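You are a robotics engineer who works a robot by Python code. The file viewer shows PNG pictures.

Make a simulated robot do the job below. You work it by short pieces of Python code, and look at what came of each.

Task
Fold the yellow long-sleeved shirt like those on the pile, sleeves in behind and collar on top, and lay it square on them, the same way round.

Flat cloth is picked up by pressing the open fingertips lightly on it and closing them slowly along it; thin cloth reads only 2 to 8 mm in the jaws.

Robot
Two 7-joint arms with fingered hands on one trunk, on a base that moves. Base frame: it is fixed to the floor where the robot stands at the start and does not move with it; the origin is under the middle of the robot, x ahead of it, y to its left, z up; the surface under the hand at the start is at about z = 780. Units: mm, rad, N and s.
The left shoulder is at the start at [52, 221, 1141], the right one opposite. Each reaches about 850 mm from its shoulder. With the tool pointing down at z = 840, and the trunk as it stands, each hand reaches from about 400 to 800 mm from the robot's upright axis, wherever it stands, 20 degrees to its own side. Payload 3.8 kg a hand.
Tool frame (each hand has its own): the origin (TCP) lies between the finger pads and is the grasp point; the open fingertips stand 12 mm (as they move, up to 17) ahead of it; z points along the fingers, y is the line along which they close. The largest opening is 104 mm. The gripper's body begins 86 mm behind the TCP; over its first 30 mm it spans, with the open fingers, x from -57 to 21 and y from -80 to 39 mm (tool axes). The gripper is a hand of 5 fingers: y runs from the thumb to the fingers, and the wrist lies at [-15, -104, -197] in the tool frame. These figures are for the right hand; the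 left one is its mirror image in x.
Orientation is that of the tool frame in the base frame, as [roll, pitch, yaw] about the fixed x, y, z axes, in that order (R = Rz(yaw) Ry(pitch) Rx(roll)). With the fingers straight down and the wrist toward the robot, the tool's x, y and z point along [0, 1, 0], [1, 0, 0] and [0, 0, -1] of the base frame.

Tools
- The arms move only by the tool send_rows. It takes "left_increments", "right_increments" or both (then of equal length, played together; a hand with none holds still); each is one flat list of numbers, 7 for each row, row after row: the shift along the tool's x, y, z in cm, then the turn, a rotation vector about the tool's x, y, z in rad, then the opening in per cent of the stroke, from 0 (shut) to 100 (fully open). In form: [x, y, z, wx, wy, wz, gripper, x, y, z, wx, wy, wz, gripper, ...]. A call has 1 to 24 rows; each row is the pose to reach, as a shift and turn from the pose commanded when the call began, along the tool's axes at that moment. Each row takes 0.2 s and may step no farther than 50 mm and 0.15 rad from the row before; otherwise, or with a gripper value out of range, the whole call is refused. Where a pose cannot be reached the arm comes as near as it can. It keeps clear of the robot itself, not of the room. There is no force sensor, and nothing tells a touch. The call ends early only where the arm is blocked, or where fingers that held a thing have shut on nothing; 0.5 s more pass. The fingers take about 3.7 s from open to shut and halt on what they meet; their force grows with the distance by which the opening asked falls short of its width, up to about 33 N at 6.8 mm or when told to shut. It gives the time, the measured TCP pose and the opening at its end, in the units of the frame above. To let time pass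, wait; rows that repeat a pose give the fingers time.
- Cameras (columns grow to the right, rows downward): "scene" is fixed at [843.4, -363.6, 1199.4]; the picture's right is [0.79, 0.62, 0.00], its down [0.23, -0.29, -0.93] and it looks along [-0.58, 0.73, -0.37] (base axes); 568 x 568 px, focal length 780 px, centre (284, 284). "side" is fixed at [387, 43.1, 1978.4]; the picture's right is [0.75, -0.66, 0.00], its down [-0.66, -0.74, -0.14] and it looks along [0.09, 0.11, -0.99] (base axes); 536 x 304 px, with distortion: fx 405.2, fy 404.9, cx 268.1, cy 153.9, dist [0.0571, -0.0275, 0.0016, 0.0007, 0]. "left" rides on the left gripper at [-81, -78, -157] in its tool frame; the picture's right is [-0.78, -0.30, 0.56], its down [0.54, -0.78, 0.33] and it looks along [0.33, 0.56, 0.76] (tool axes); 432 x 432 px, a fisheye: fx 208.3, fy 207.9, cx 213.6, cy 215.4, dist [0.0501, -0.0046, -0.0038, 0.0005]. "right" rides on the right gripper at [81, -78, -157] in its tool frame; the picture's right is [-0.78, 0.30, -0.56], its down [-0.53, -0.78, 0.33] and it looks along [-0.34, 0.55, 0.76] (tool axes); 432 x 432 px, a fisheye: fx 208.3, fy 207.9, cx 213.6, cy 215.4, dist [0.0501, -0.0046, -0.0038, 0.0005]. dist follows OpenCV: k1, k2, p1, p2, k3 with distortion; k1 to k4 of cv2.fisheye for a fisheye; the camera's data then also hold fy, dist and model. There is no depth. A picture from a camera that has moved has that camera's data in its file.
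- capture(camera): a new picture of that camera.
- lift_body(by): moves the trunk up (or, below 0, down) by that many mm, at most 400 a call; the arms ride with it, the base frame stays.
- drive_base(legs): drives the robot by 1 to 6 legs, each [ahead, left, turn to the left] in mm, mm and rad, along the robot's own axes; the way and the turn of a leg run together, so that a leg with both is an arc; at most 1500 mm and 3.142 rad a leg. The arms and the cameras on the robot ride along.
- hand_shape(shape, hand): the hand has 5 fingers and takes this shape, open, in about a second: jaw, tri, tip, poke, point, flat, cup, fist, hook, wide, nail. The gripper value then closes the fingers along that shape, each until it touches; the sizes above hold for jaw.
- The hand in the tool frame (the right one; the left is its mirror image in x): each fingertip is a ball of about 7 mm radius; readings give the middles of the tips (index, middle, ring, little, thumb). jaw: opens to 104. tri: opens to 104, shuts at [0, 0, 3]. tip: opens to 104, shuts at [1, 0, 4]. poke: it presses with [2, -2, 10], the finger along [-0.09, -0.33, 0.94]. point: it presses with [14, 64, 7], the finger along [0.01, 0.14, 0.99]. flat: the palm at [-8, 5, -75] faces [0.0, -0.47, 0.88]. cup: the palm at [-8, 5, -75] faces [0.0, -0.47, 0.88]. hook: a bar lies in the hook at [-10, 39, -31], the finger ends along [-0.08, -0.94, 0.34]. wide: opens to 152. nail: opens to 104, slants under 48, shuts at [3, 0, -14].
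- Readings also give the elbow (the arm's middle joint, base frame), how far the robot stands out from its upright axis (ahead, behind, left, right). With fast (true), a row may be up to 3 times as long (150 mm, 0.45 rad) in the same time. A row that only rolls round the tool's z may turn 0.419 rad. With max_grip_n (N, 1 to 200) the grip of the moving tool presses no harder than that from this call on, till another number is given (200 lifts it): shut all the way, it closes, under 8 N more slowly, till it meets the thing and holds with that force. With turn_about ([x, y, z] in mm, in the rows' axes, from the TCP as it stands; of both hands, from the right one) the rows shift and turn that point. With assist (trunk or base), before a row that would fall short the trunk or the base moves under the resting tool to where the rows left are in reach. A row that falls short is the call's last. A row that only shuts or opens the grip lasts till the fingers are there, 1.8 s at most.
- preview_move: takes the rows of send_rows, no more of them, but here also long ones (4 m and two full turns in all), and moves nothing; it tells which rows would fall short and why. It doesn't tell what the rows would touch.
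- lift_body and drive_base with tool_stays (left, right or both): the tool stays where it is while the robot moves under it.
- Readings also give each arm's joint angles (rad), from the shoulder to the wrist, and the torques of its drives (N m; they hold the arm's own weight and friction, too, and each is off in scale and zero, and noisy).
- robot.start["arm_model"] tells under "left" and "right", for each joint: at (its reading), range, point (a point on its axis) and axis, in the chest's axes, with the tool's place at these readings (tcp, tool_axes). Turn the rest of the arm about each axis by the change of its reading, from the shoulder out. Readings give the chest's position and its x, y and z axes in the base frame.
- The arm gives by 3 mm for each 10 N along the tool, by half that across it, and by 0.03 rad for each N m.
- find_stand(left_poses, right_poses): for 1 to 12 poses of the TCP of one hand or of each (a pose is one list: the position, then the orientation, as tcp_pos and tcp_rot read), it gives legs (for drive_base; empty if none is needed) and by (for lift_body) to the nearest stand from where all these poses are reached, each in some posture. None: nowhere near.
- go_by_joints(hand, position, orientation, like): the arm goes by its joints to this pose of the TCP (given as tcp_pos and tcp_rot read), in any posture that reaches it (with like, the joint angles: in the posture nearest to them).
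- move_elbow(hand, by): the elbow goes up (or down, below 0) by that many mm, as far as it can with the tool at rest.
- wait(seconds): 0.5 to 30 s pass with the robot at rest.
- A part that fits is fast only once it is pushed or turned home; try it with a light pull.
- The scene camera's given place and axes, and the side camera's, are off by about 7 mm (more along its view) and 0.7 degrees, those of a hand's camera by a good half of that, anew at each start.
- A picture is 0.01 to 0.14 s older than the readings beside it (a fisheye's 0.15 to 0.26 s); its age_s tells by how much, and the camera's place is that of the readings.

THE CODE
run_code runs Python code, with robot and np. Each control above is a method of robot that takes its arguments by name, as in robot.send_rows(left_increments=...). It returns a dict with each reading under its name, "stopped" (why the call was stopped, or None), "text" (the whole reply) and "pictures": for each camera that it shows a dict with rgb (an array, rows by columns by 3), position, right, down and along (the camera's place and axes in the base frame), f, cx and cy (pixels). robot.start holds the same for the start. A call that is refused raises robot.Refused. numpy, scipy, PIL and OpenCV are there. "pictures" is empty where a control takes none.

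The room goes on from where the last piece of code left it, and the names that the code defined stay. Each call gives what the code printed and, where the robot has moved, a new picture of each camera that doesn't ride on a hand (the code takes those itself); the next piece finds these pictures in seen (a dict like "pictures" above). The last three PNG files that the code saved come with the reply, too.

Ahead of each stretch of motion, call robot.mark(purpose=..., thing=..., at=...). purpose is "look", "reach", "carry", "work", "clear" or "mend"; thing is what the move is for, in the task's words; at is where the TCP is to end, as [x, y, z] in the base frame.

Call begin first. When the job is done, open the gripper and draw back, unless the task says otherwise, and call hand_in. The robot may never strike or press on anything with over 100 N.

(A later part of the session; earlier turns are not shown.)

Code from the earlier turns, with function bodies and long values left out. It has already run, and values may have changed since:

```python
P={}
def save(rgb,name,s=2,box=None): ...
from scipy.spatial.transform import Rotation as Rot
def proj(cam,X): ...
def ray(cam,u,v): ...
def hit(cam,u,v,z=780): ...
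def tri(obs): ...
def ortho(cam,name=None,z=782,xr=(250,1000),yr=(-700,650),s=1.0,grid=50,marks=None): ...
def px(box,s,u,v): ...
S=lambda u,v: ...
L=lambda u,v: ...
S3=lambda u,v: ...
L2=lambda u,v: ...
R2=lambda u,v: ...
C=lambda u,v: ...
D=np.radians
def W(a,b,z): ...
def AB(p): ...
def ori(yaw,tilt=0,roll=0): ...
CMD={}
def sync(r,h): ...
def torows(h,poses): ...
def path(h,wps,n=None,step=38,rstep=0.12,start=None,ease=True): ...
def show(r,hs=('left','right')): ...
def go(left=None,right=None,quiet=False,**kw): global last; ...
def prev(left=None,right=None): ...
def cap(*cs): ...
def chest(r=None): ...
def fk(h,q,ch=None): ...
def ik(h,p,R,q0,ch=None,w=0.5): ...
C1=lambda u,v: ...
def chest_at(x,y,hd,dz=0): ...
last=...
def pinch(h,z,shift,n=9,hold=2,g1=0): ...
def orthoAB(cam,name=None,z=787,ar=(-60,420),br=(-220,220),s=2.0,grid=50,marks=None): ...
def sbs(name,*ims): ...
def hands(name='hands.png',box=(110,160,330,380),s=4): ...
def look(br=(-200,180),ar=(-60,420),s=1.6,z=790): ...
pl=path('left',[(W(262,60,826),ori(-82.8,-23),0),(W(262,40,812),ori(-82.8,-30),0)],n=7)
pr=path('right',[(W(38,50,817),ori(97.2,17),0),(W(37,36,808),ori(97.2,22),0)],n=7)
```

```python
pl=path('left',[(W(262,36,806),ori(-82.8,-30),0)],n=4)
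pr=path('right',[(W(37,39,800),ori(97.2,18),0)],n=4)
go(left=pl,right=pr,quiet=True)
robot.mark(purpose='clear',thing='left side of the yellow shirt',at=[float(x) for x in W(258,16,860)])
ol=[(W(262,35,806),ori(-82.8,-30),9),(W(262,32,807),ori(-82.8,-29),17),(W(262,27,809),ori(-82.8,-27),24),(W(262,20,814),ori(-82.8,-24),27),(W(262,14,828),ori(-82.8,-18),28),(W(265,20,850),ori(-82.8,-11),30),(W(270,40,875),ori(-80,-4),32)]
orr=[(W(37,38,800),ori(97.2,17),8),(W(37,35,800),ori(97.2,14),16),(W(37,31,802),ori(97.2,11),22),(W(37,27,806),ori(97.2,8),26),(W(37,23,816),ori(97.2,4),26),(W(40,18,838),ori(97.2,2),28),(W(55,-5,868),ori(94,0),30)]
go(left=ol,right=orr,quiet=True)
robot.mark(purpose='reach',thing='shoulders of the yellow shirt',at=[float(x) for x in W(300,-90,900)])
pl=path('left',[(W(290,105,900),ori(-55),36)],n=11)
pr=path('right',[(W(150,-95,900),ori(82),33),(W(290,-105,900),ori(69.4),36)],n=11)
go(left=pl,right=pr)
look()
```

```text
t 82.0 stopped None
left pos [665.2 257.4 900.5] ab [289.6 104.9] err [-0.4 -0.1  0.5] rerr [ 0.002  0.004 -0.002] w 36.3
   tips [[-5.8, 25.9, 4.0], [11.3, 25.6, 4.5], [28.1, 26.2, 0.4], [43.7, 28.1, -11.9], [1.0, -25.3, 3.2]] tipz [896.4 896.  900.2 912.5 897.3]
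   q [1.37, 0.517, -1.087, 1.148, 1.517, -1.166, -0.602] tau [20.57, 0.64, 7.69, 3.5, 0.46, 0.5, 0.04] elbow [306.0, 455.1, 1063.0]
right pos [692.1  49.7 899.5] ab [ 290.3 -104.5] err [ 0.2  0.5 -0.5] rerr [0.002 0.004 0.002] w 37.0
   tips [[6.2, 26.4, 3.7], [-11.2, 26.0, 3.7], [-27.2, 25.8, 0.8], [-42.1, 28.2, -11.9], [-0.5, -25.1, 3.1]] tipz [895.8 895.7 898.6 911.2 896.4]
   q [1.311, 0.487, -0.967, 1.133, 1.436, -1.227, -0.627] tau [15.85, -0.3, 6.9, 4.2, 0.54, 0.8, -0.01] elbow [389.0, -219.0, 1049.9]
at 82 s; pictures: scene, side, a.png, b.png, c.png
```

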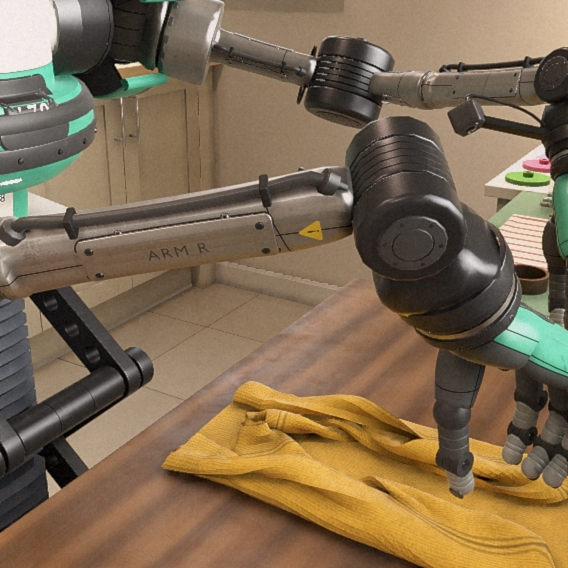

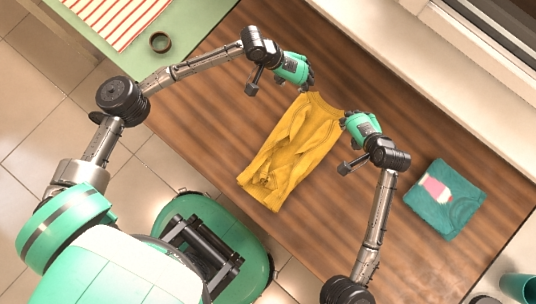

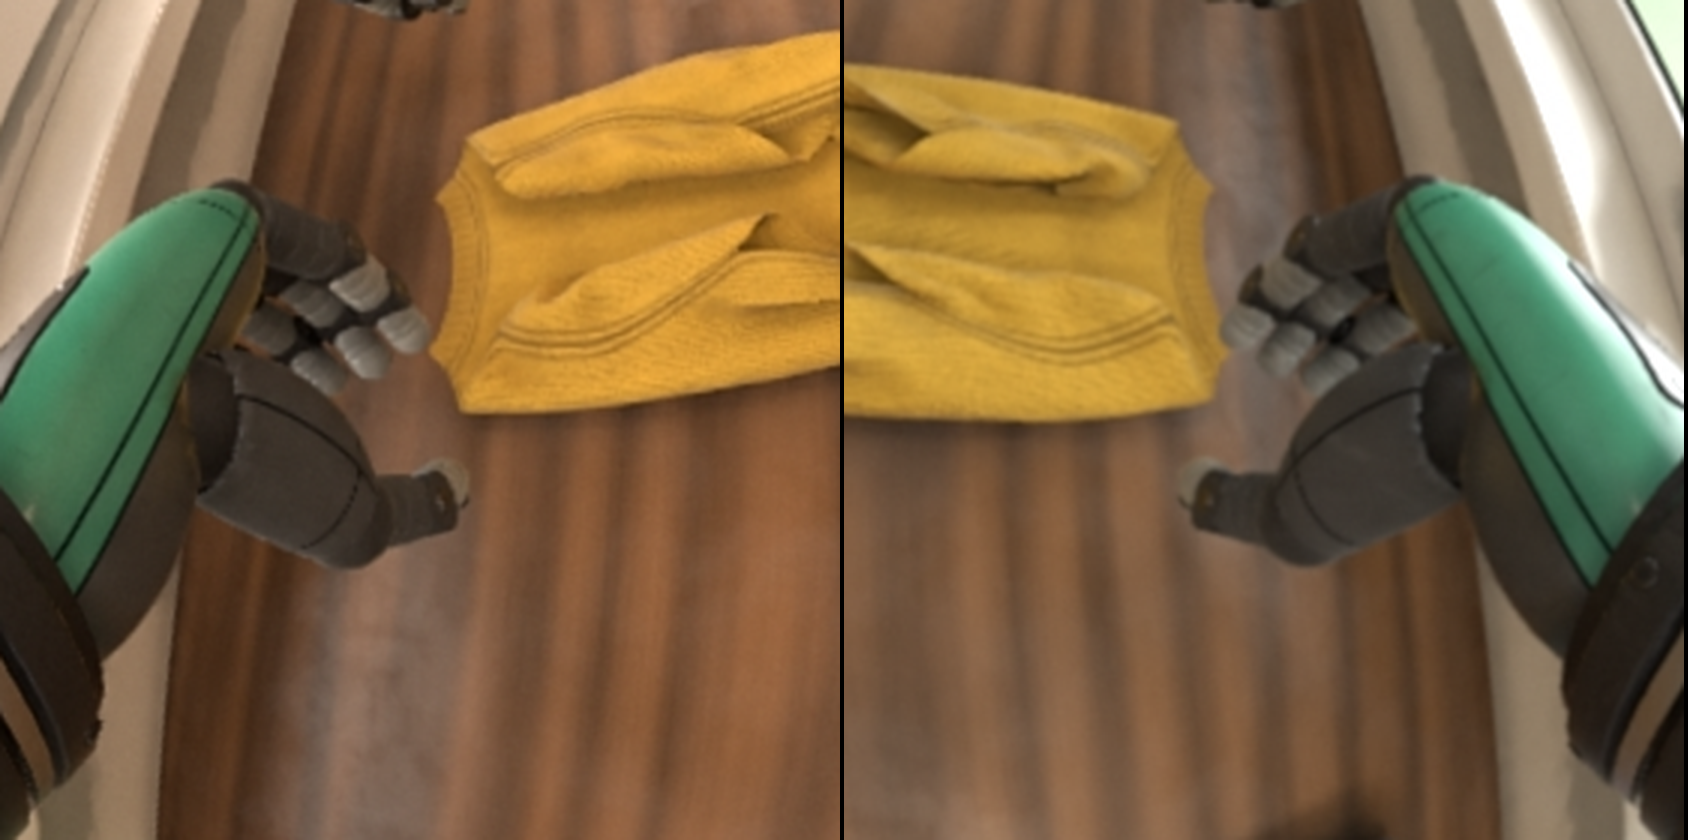

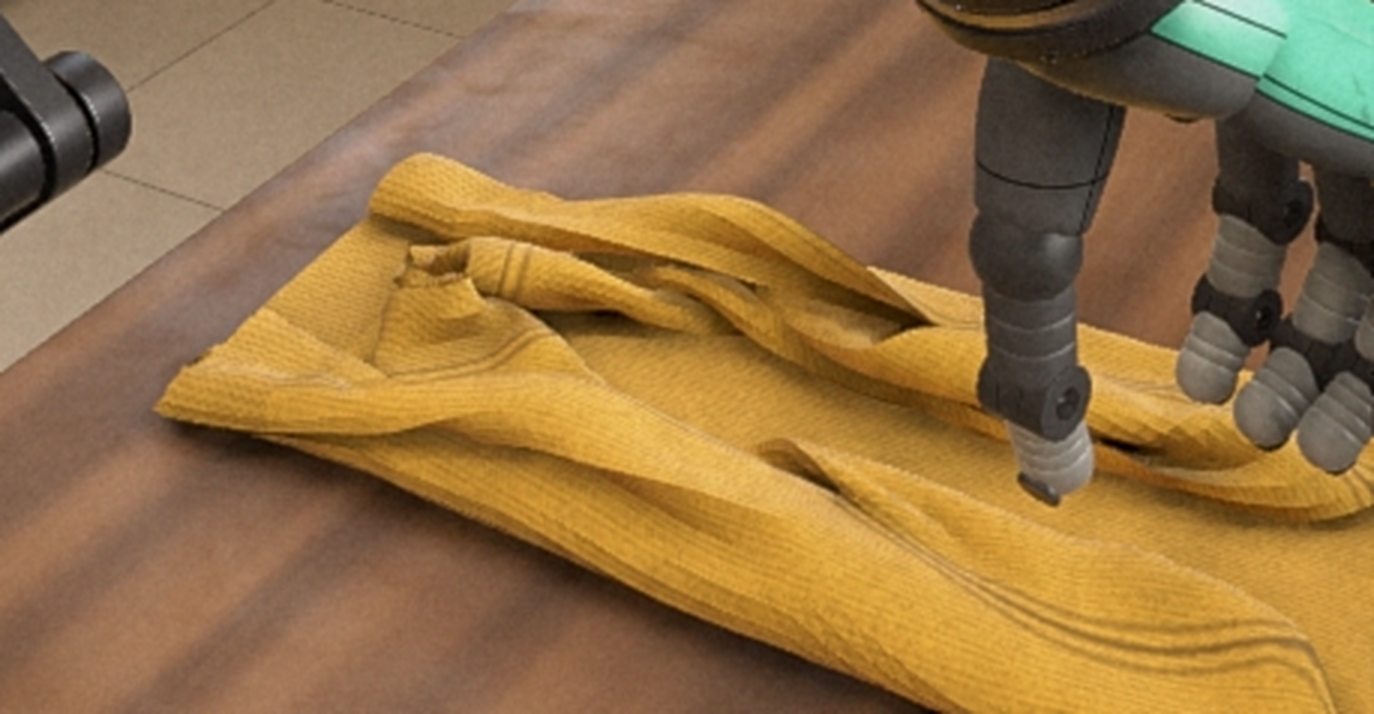

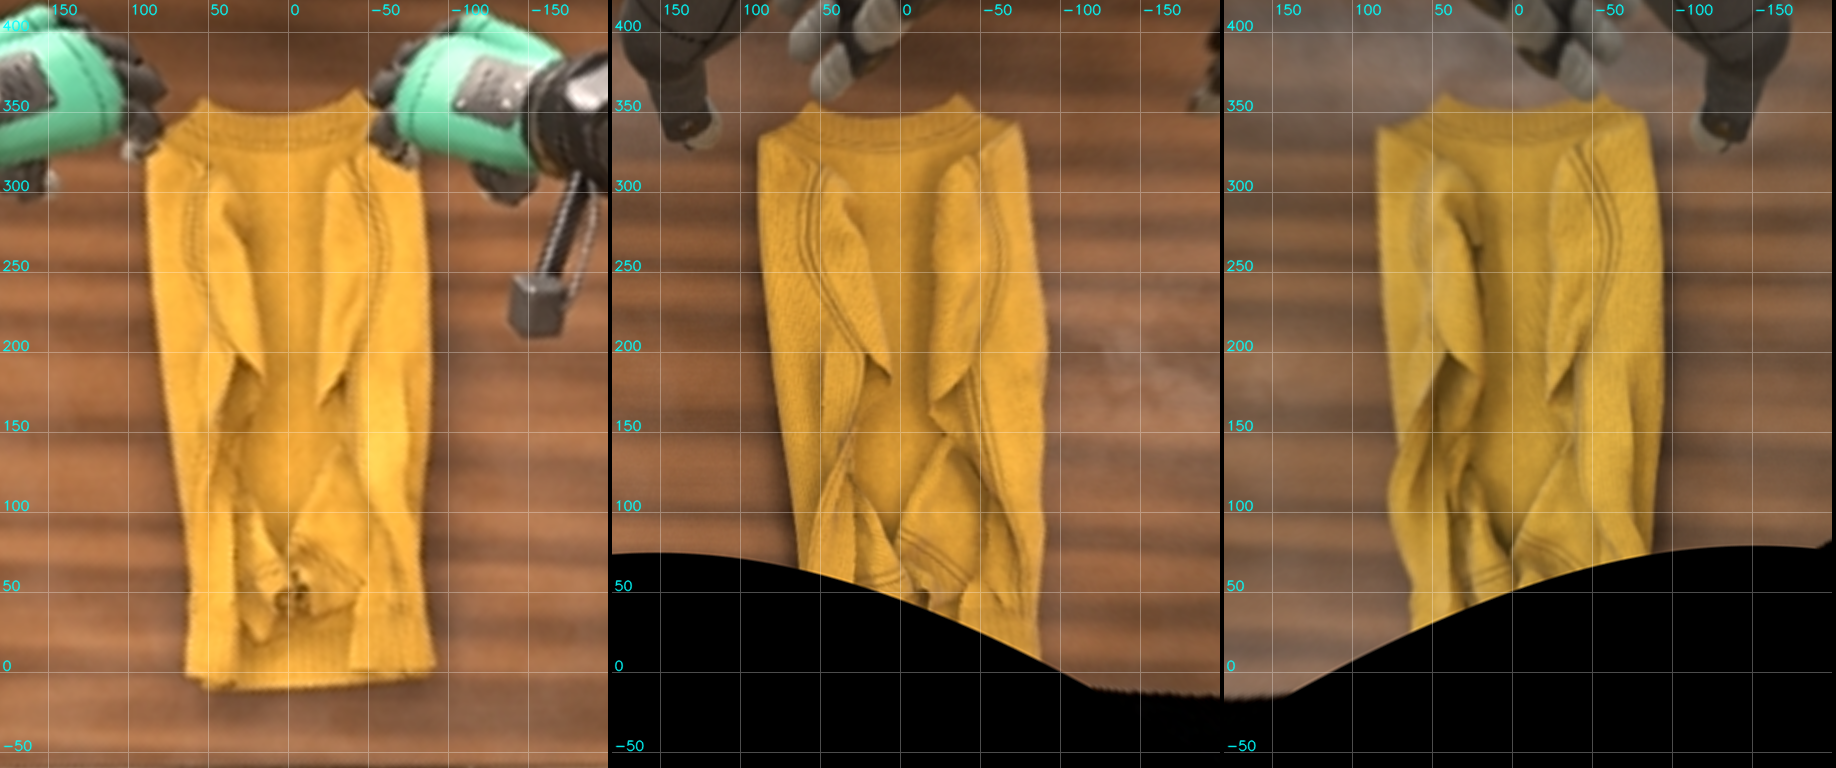

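```python
O=W(-7,-12,0); TH=D(9.8); U=np.array([np.cos(TH),np.sin(TH),0]); V=np.array([-np.sin(TH),np.cos(TH),0]); H=9.8
sbs('c.png',*[orthoAB(P[c],s=2.4,br=(-125,125),ar=(-30,400),z=786,grid=25) for c in ('side','left','right')])
def RR(h,pitch=0,yaw=17,roll=10,tilt=-4):
    s=1 if h=='right' else -1
    return Rot.from_rotvec(-V*D(pitch))*ori(H+s*yaw,tilt,-s*roll)
for h,s in (('right',-1),('left',1)):
    R=RR(h); p=W(331,62*s,795)
    tips=np.array(last[h+'_fingertips'])
    print(h,[(tuple(AB(x)),round(x[2],1)) for x in p+R.apply(tips)],'cam',AB(p+R.apply([-81*s,-78,-157])),'z',R.apply([0,0,1]).round(2))
    q,e=ik(h,p,R,np.array(last[h+'_joint angles'])); print(q.round(2),e)
r=prev(left=[(W(331,62,830),RR('left'),36),(W(331,62,795),RR('left'),36),(W(250,66,905),RR('left',15),0),(W(190,66,935),RR('left',22),0)],right=[(W(331,-62,830),RR('right'),36),(W(331,-62,795),RR('right'),36),(W(250,-66,905),RR('right',15),0),(W(190,-66,935),RR('right',22),0)])
```

```text
right [((np.float64(354.3), np.float64(-49.2)), np.float64(788.4)), ((np.float64(359.1), np.float64(-65.6)), np.float64(791.5)), ((np.float64(363.7), np.float64(-80.1)), np.float64(797.1)), ((np.float64(370.7), np.float64(-91.1)), np.float64(812.0)), ((np.float64(307.2), np.float64(-70.4)), np.float64(793.8))] cam [234.7  20.5] z [ 0.02 -0.19 -0.98]
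[ 1.24  0.23 -1.15  1.01  0.65 -1.07  0.37] 0.0031949255946969956
left [((np.float64(353.9), np.float64(49.7)), np.float64(788.3)), ((np.float64(358.7), np.float64(66.0)), np.float64(790.8)), ((np.float64(364.4), np.float64(80.8)), np.float64(797.6)), ((np.float64(371.1), np.float64(92.6)), np.float64(812.3)), ((np.float64(307.1), np.float64(70.9)), np.float64(793.8))] cam [234.7 -20.5] z [-0.05  0.18 -0.98]
[ 1.29  0.25 -1.26  1.05  0.68 -1.1   0.54] 0.0035699920639321522
every row is in reach
left fingertips at the last pose, as now bent (base frame): [[587.0, 193.0, 938.0], [586.0, 210.0, 942.0], [587.0, 225.0, 951.0], [586.0, 236.0, 966.0], [537.0, 207.0, 925.0]]
right fingertips at the last pose, as now bent (base frame): [[605.0, 88.0, 938.0], [611.0, 73.0, 942.0], [616.0, 59.0, 951.0], [619.0, 48.0, 966.0], [563.0, 59.0, 925.0]]
at 82 s; pictures: scene, side, c.png
```

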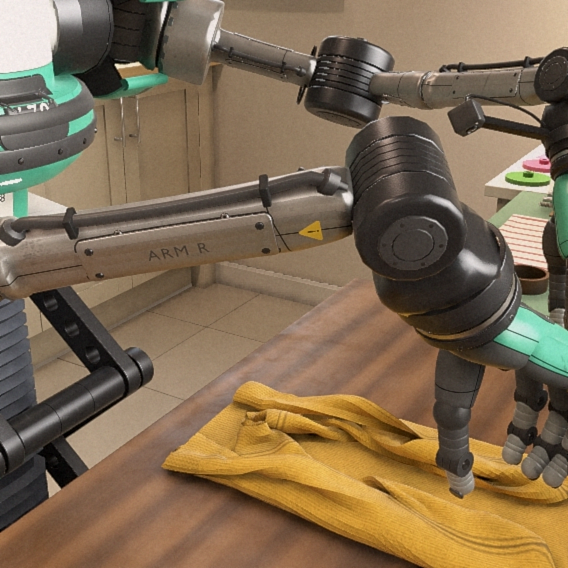

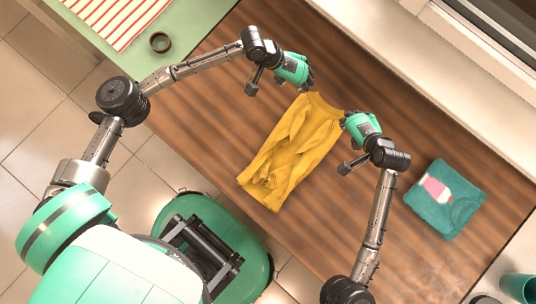

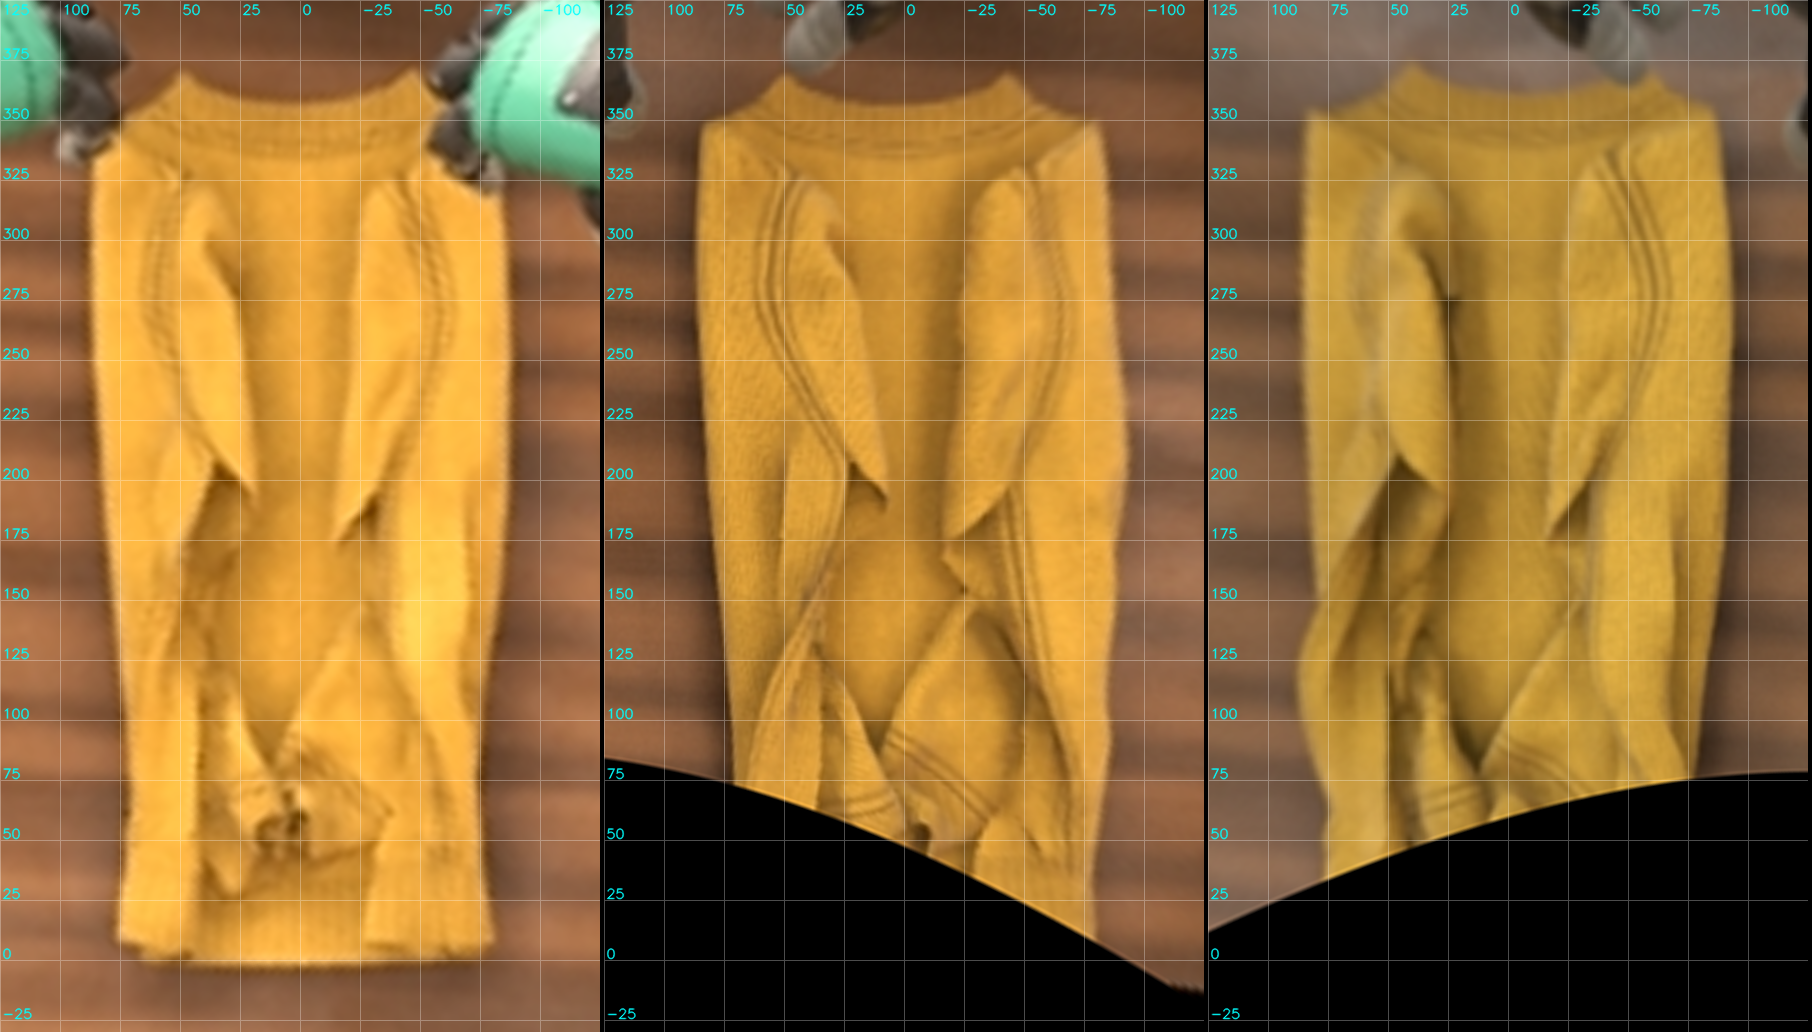

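```python
def RR(h,pitch=0,yaw=18,roll=10,tilt=-4):
    s=1 if h=='right' else -1
    return Rot.from_rotvec(-V*D(pitch))*ori(H+s*yaw,tilt,s*roll)
def campos(h,p,R): return p+R.apply([81 if h=='right' else -81,-78,-157])
G={'left':W(331,65,0),'right':W(333,-67,0)}
for h,s in (('right',-1),('left',1)):
    R=RR(h); p=G[h]+[0,0,795]
    tips=np.array(last[h+'_fingertips'])
    print(h,[(*AB(x).tolist(),float(round(x[2],1))) for x in p+R.apply(tips)],'cam',AB(campos(h,p,R)),'z',R.apply([0,0,1]).round(2))
    q,e=ik(h,p,R,np.array(last[h+'_joint angles'])); print(q.round(2),e)
pl=path('left',[(W(325,75,850),RR('left',0,26),36),(G['left']+[0,0,812],RR('left'),36)],n=10)
pr=path('right',[(W(327,-77,850),RR('right',0,26),36),(G['right']+[0,0,814],RR('right'),36)],n=10)
print([int(np.linalg.norm(campos('left',*a[:2])-campos('right',*b[:2]))) for a,b in zip(pl,pr)])
print([round((a[1].inv()*b[1]).magnitude(),3) for a,b in zip([CMD['left']]+pl,pl)])
```

```text
right [(355.8, -52.5, 790.6), (360.5, -69.0, 787.6), (365.3, -84.5, 787.7), (373.5, -99.6, 797.4), (309.0, -74.8, 793.6)] cam [254.  -37.5] z [-0.14  0.12 -0.98]
[ 1.22  0.29 -1.04  0.91  1.05 -0.95  0.18] 0.0024608055868345696
left [(353.4, 51.0, 790.3), (358.1, 67.1, 786.8), (364.0, 83.3, 787.9), (371.9, 99.1, 797.2), (306.9, 73.3, 793.4)] cam [252.   35.5] z [-0.09 -0.16 -0.98]
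[ 1.24  0.35 -1.15  1.02  1.02 -0.93  0.4 ] 0.0034205633087770497
[262, 241, 219, 196, 173, 150, 128, 103, 83, 72]
[0.05, 0.099, 0.099, 0.099, 0.099, 0.099, 0.099, 0.098, 0.069, 0.035]
at 82 s; pictures: none, as the robot has not moved
```

```python
robot.mark(purpose='reach',thing='shoulders of the yellow shirt',at=[float(x) for x in G['right']+[0,0,796]])
go(left=pl,right=pr)
look(br=(-125,125),ar=(150,420),s=2.4,z=786)
```

```text
t 84.5 stopped None
left pos [700.2 224.5 812.6] ab [330.5  65. ] err [-0.5 -0.1  0.6] rerr [ 0.    -0.002  0.002] w 36.3
   tips [[-5.8, 25.9, 4.0], [11.3, 25.6, 4.5], [28.1, 26.2, 0.4], [43.7, 28.1, -11.9], [1.0, -25.3, 3.2]] tipz [807.9 804.4 805.5 814.7 811. ]
   q [1.304, 0.387, -1.23, 1.068, 1.082, -0.937, 0.443] tau [20.43, 0.63, 6.89, 3.85, -0.18, 0.64, 0.06] elbow [316.0, 418.9, 1036.0]
right pos [725.7  95.1 814.1] ab [333.6 -66.9] err [0.6 0.2 0.1] rerr [ 0.004  0.002 -0.002] w 37.0
   tips [[6.2, 26.4, 3.7], [-11.2, 26.0, 3.7], [-27.2, 25.8, 0.8], [-42.1, 28.2, -11.9], [-0.5, -25.1, 3.1]] tipz [809.6 806.6 806.7 816.3 812.8]
   q [1.272, 0.318, -1.093, 0.948, 1.103, -0.976, 0.208] tau [15.29, -0.98, 5.5, 5.18, 0.04, 1.03, 0.02] elbow [392.2, -169.0, 1028.9]
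at 84 s; pictures: scene, side, a.png, b.png, c.png
```

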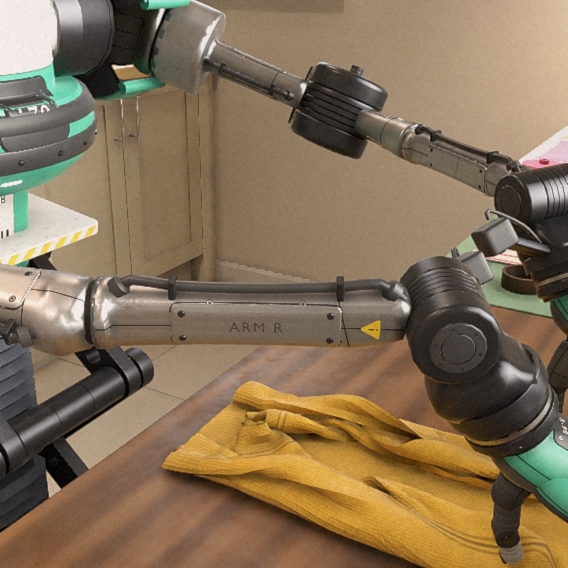

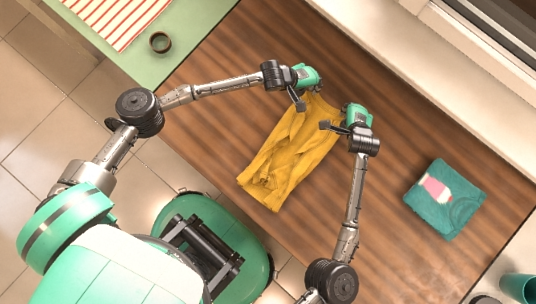

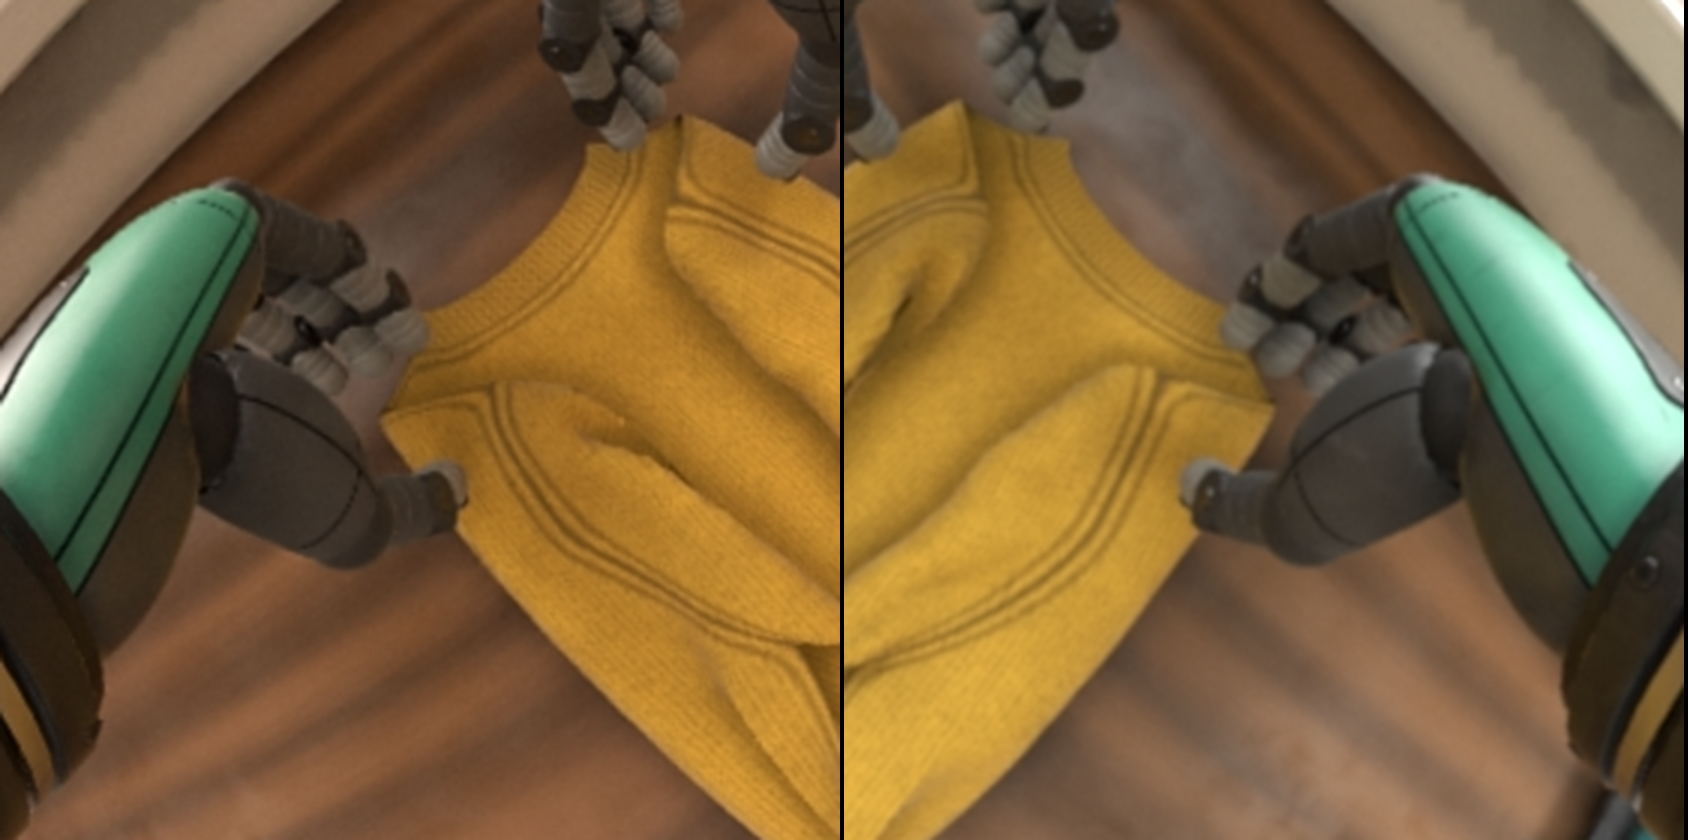

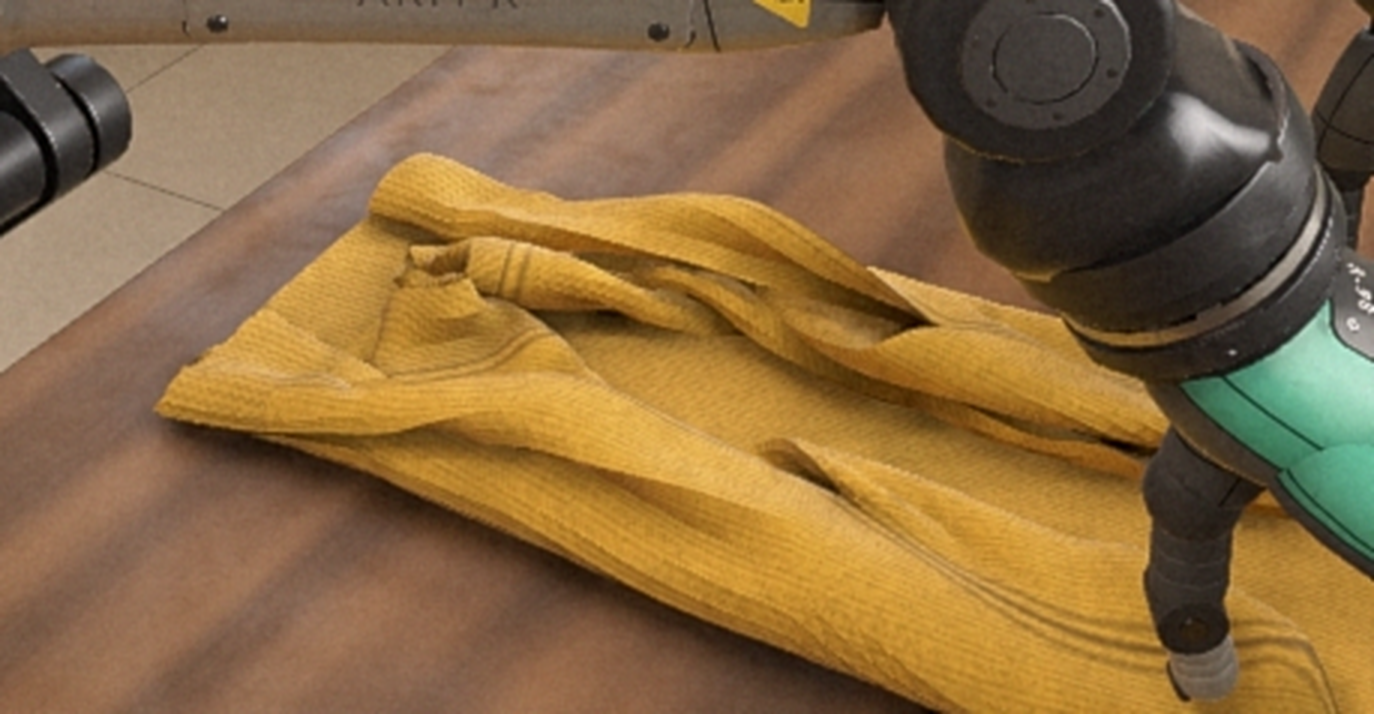

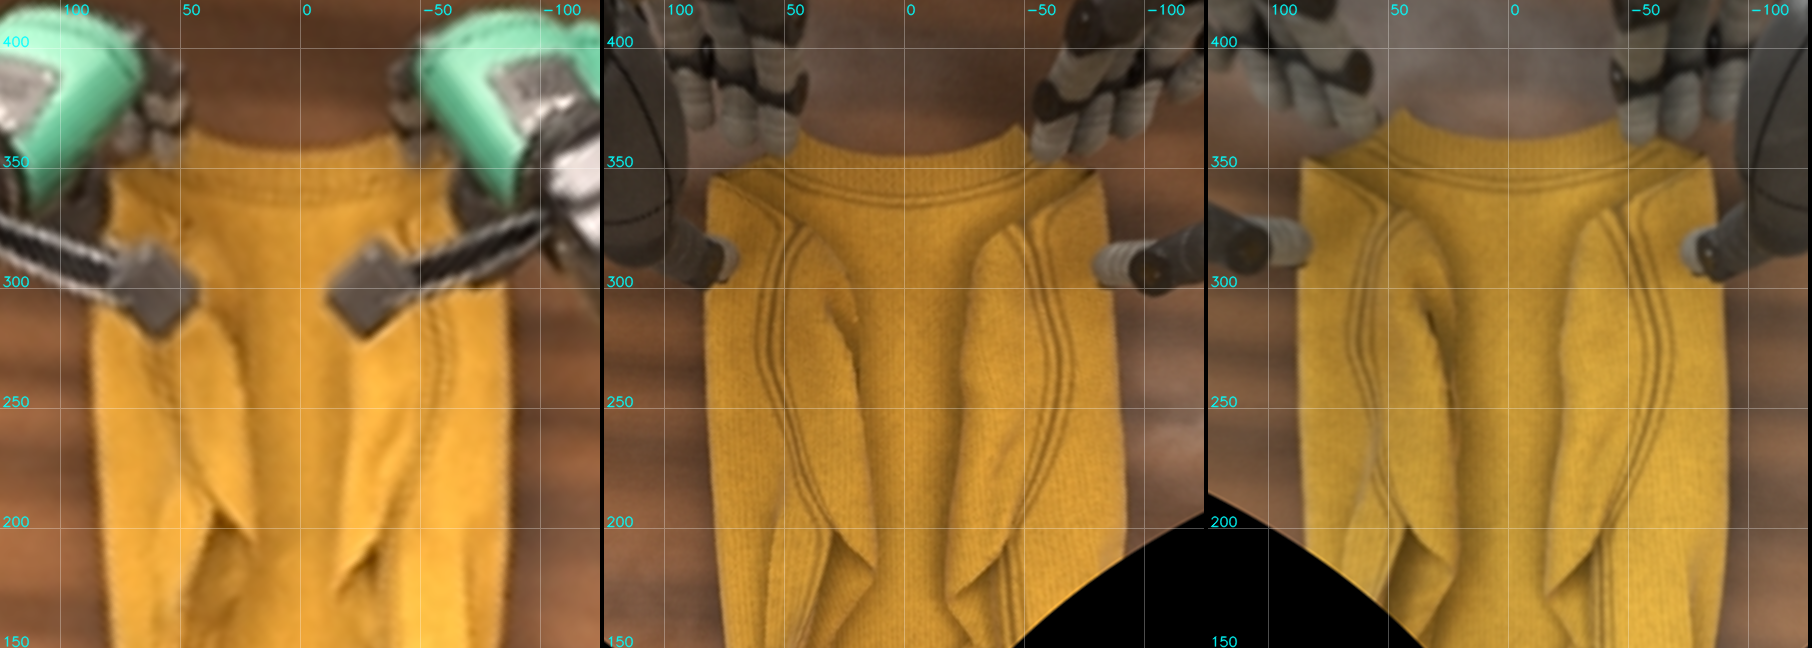

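```python
go(left=[(W(331,62,z),RR('left'),36) for z in (805,799,795.5,793.5)],right=[(W(334,-64,z),RR('right'),36) for z in (807,801,797,795)])
hands()
```

```text
t 85.7 stopped None
left pos [700.5 221.5 793.8] ab [330.3  62. ] err [-0.7 -0.2  0.3] rerr [-0.002 -0.002  0.004] w 36.3
   tips [[-5.8, 25.9, 4.0], [11.3, 25.6, 4.5], [28.1, 26.2, 0.4], [43.7, 28.1, -11.9], [1.0, -25.3, 3.2]] tipz [789.1 785.7 786.7 795.9 792.2]
   q [1.279, 0.363, -1.234, 1.026, 1.072, -0.901, 0.428] tau [20.87, 0.25, 6.83, 4.03, -0.12, 0.53, 0.08] elbow [317.0, 411.9, 1029.1]
right pos [726.6  98.8 797.1] ab [335.1 -63.4] err [1.  0.8 2.1] rerr [-0.     0.002 -0.005] w 37.2
   tips [[6.2, 26.4, 3.7], [-10.3, 25.2, 3.3], [-27.2, 25.8, 0.8], [-42.1, 28.2, -11.9], [0.2, -25.7, 3.1]] tipz [792.7 790.3 789.8 799.5 795.8]
   q [1.253, 0.29, -1.094, 0.897, 1.096, -0.937, 0.183] tau [13.79, 0.26, 4.11, 4.22, 0.09, 0.61, 0.02] elbow [391.0, -160.9, 1022.9]
at 86 s; pictures: scene, side, hands.png
```

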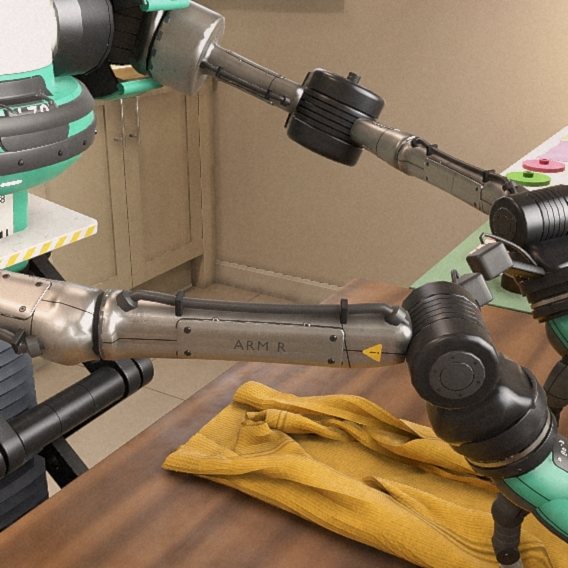

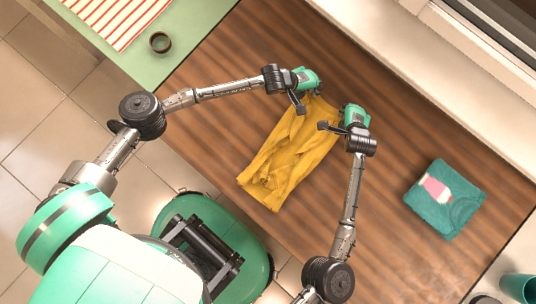

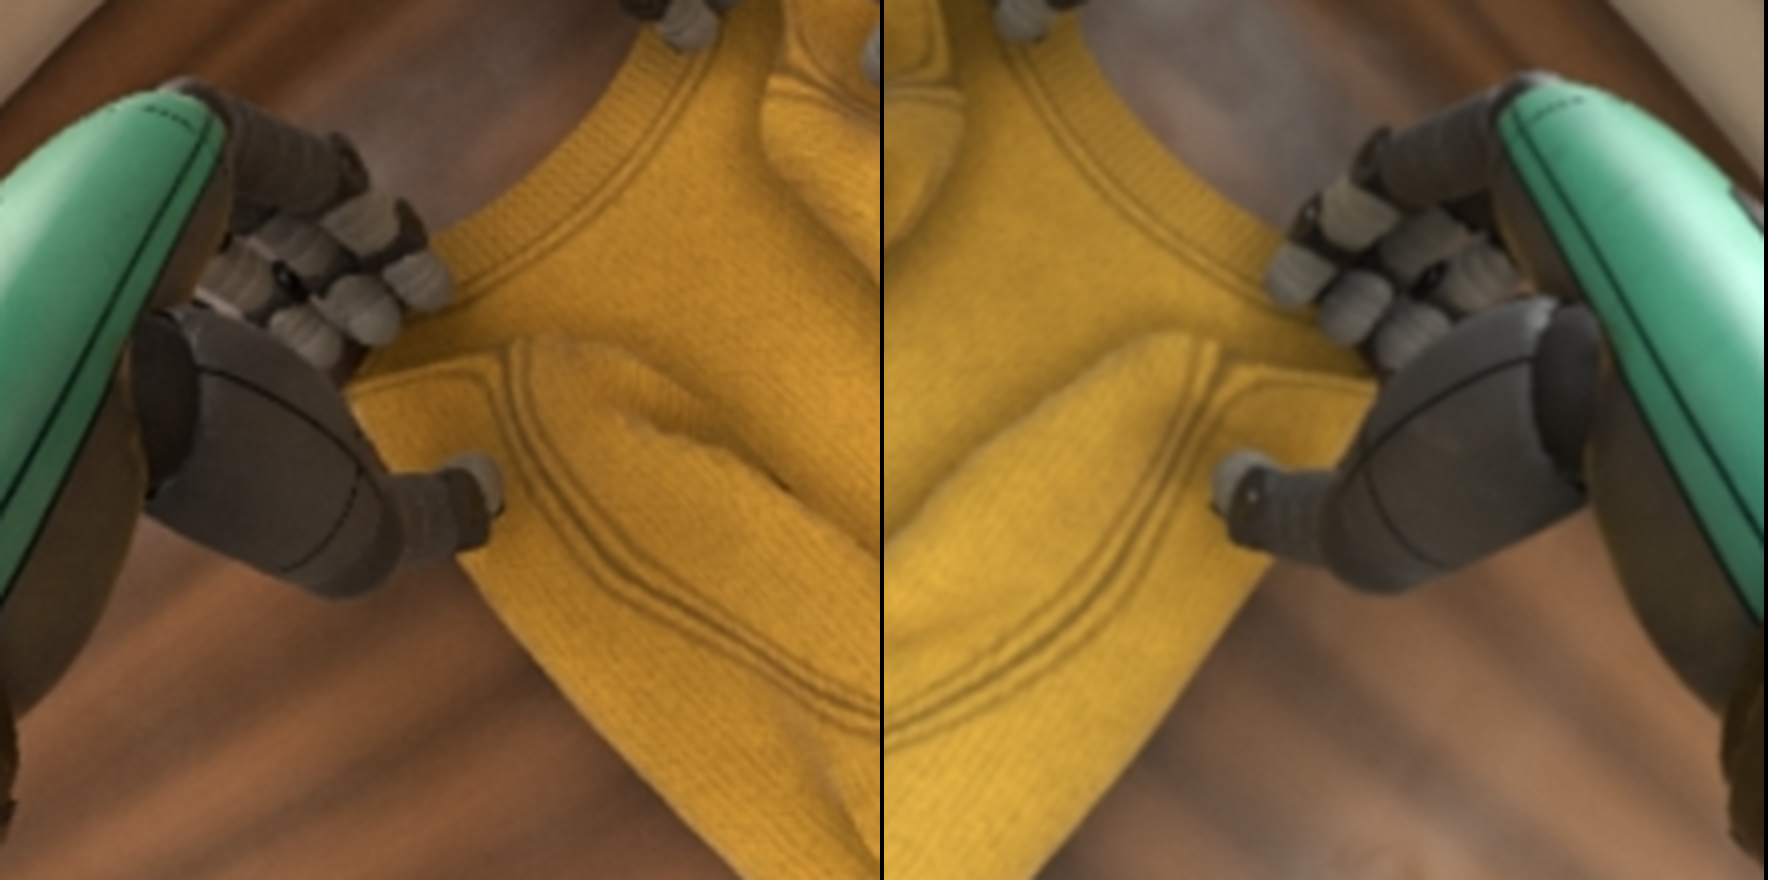

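```python
go(left=[(W(331,62,z),RR('left',tilt=t),36) for z,t in ((792,-2.5),(790.5,-1))],right=[(W(334,-64,z),RR('right',tilt=t),36) for z,t in ((794.5,-2.5),(794,-1))])
go(left=pinch('left',790.5,-11,n=10),right=pinch('right',794,-11,n=10),max_grip_n=16)
hands()
```

```text
t 86.6 stopped None
left pos [700.3 221.7 791.8] ab [330.1  62.2] err [-0.9  0.   1.3] rerr [-0.005 -0.     0.003] w 37.0
   tips [[-5.8, 25.9, 4.0], [11.3, 25.6, 4.5], [28.1, 26.2, 0.4], [43.7, 28.1, -11.9], [0.3, -26.2, 2.5]] tipz [788.6 785.1 786.2 795.6 789.6]
   q [1.253, 0.4, -1.237, 1.093, 1.018, -0.848, 0.473] tau [19.28, 0.01, 6.7, 3.28, 0.04, 0.51, 0.0] elbow [309.1, 421.9, 1022.9]
right pos [725.7  98.3 796.5] ab [334.2 -63.7] err [0.1 0.3 2.5] rerr [ 0.001 -0.006 -0.004] w 37.4
   tips [[6.2, 26.4, 3.7], [-11.8, 26.2, 3.9], [-27.2, 25.8, 0.8], [-42.1, 28.2, -11.9], [0.2, -25.7, 3.1]] tipz [793.4 790.2 790.7 800.7 793.9]
   q [1.223, 0.332, -1.094, 0.979, 1.059, -0.892, 0.222] tau [14.07, -0.13, 4.36, 4.39, 0.04, 0.72, 0.07] elbow [385.8, -174.1, 1016.1]
t 89.6 stopped None
left pos [689.8 223.4 790.9] ab [320.1  65.7] err [-0.5  0.2  0.4] rerr [-0.003  0.001  0.003] w 4.0
   tips [[-7.0, 7.6, 2.8], [11.3, 6.2, 2.5], [27.6, 4.4, 1.1], [41.8, 6.0, -12.9], [0.4, 1.2, -0.7]] tipz [789.2 786.4 785.  796.3 791.5]
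   q [1.237, 0.44, -1.237, 1.164, 0.997, -0.857, 0.51] tau [19.78, 0.14, 7.27, 3.64, -0.15, 0.5, 0.03] elbow [302.9, 432.0, 1021.0]
right pos [716.5  93.3 795.7] ab [324.3 -67.1] err [0.7 0.4 1.7] rerr [ 0.001 -0.006 -0.004] w 6.6
   tips [[6.4, 11.9, 3.9], [-10.9, 8.9, 2.8], [-28.5, 5.1, 0.2], [-42.7, 8.1, -11.4], [2.0, -3.4, 0.0]] tipz [792.7 791.  790.6 799.6 796.1]
   q [1.201, 0.375, -1.096, 1.056, 1.042, -0.902, 0.258] tau [14.3, -0.65, 5.11, 4.26, 0.01, 0.71, -0.06] elbow [381.8, -187.0, 1011.9]
at 90 s; pictures: scene, side, hands.png
```

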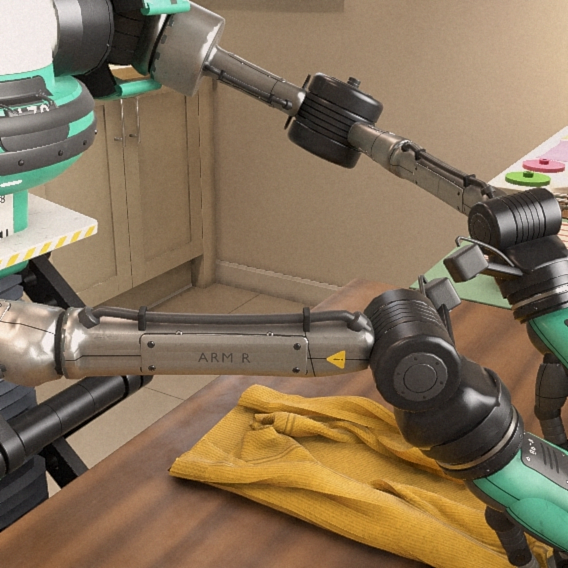

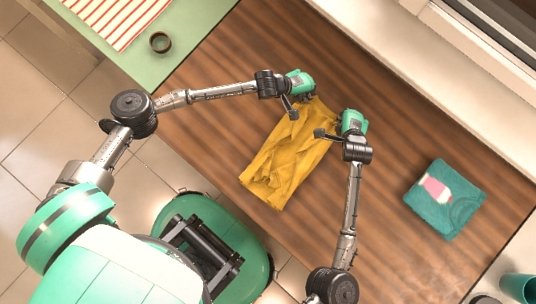

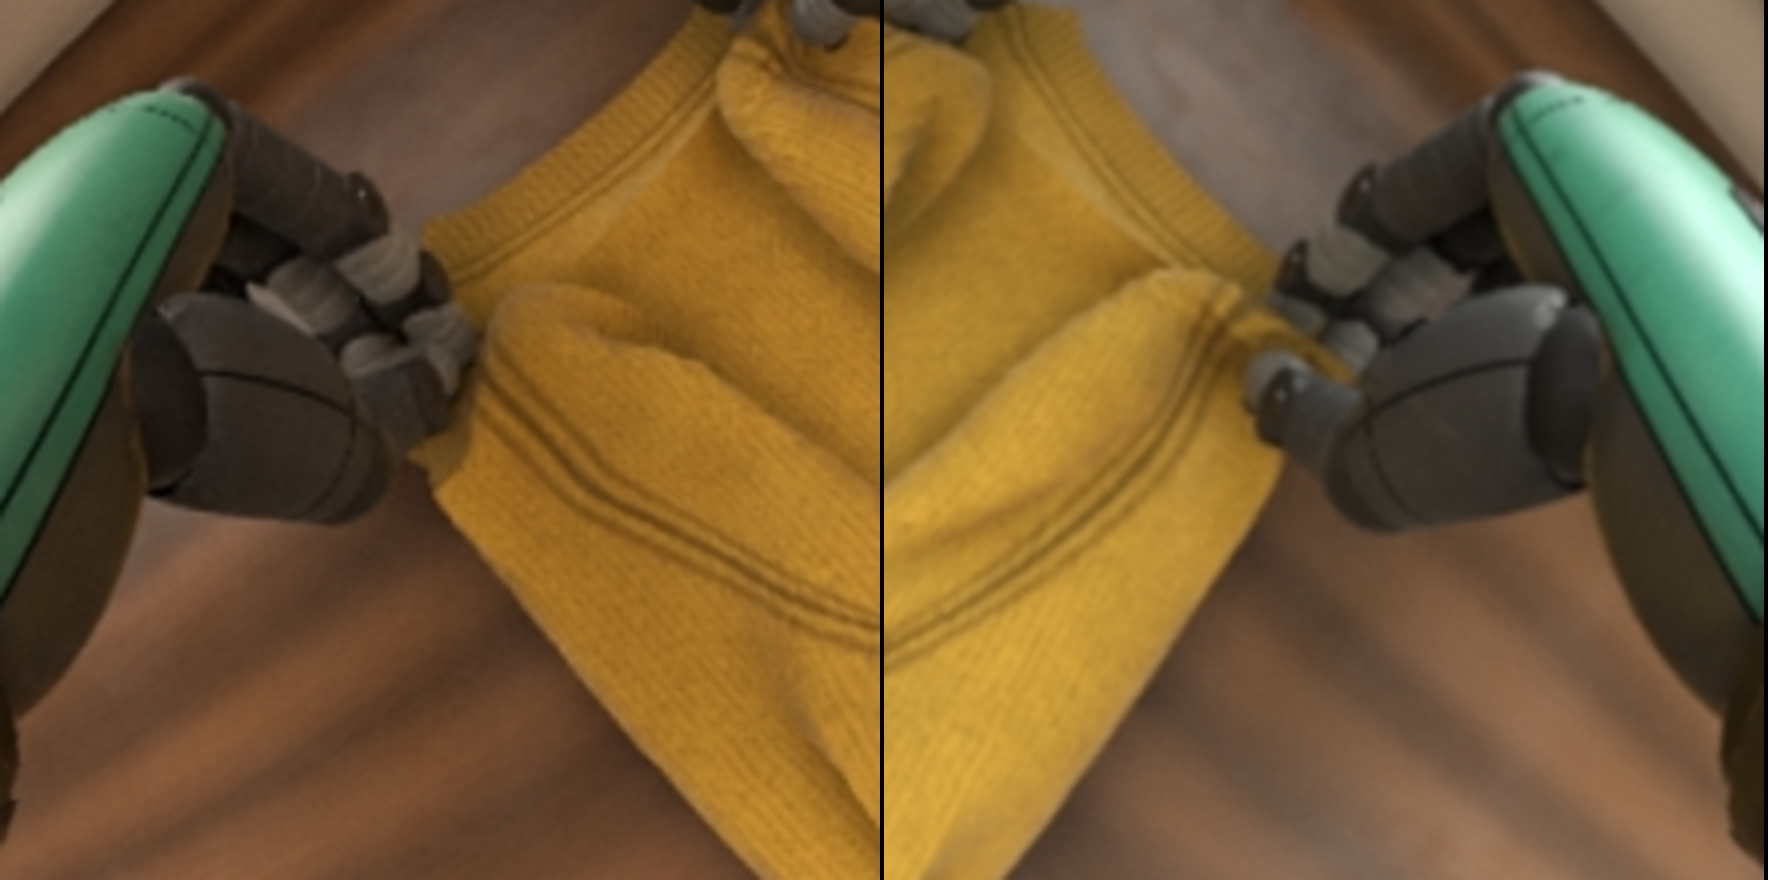

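```python
robot.mark(purpose='work',thing='collar half of the yellow shirt',at=[float(x) for x in W(30,-66,820)])
go(left=path('left',[(W(316,66,817),RR('left',2,tilt=-1),0)],n=5),right=path('right',[(W(320,-67,820),RR('right',2,tilt=-1),0)],n=5))
look(br=(-125,125),ar=(-30,400),s=2.0,z=786)
```

```text
t 91.0 stopped None
left pos [685.8 222.6 817.3] ab [316.   65.6] err [ 0.1 -0.4  0.3] rerr [-0.001  0.004  0.002] w 3.3
   tips [[-7.1, 8.2, 4.0], [10.8, 5.2, 3.0], [27.6, 2.7, -0.1], [42.1, 5.5, -12.9], [0.4, 1.2, -0.7]] tipz [814.6 812.7 813.  823.4 817.9]
   q [1.25, 0.487, -1.227, 1.271, 0.953, -0.892, 0.569] tau [20.04, 0.8, 7.64, 3.25, -0.2, 0.56, -0.01] elbow [298.0, 443.9, 1027.2]
right pos [712.3  92.7 820.1] ab [320. -67.] err [0.  0.  0.1] rerr [0.001 0.001 0.001] w 5.5
   tips [[5.5, 11.2, 4.5], [-11.1, 7.5, 3.4], [-28.0, 5.0, -0.4], [-43.0, 7.2, -12.8], [2.0, -3.4, 0.0]] tipz [816.7 815.  816.  825.8 820.4]
   q [1.216, 0.435, -1.114, 1.169, 1.026, -0.913, 0.332] tau [16.12, -0.07, 6.71, 3.66, 0.03, 0.95, -0.01] elbow [380.9, -203.1, 1019.1]
at 91 s; pictures: scene, side, a.png, b.png, c.png
```

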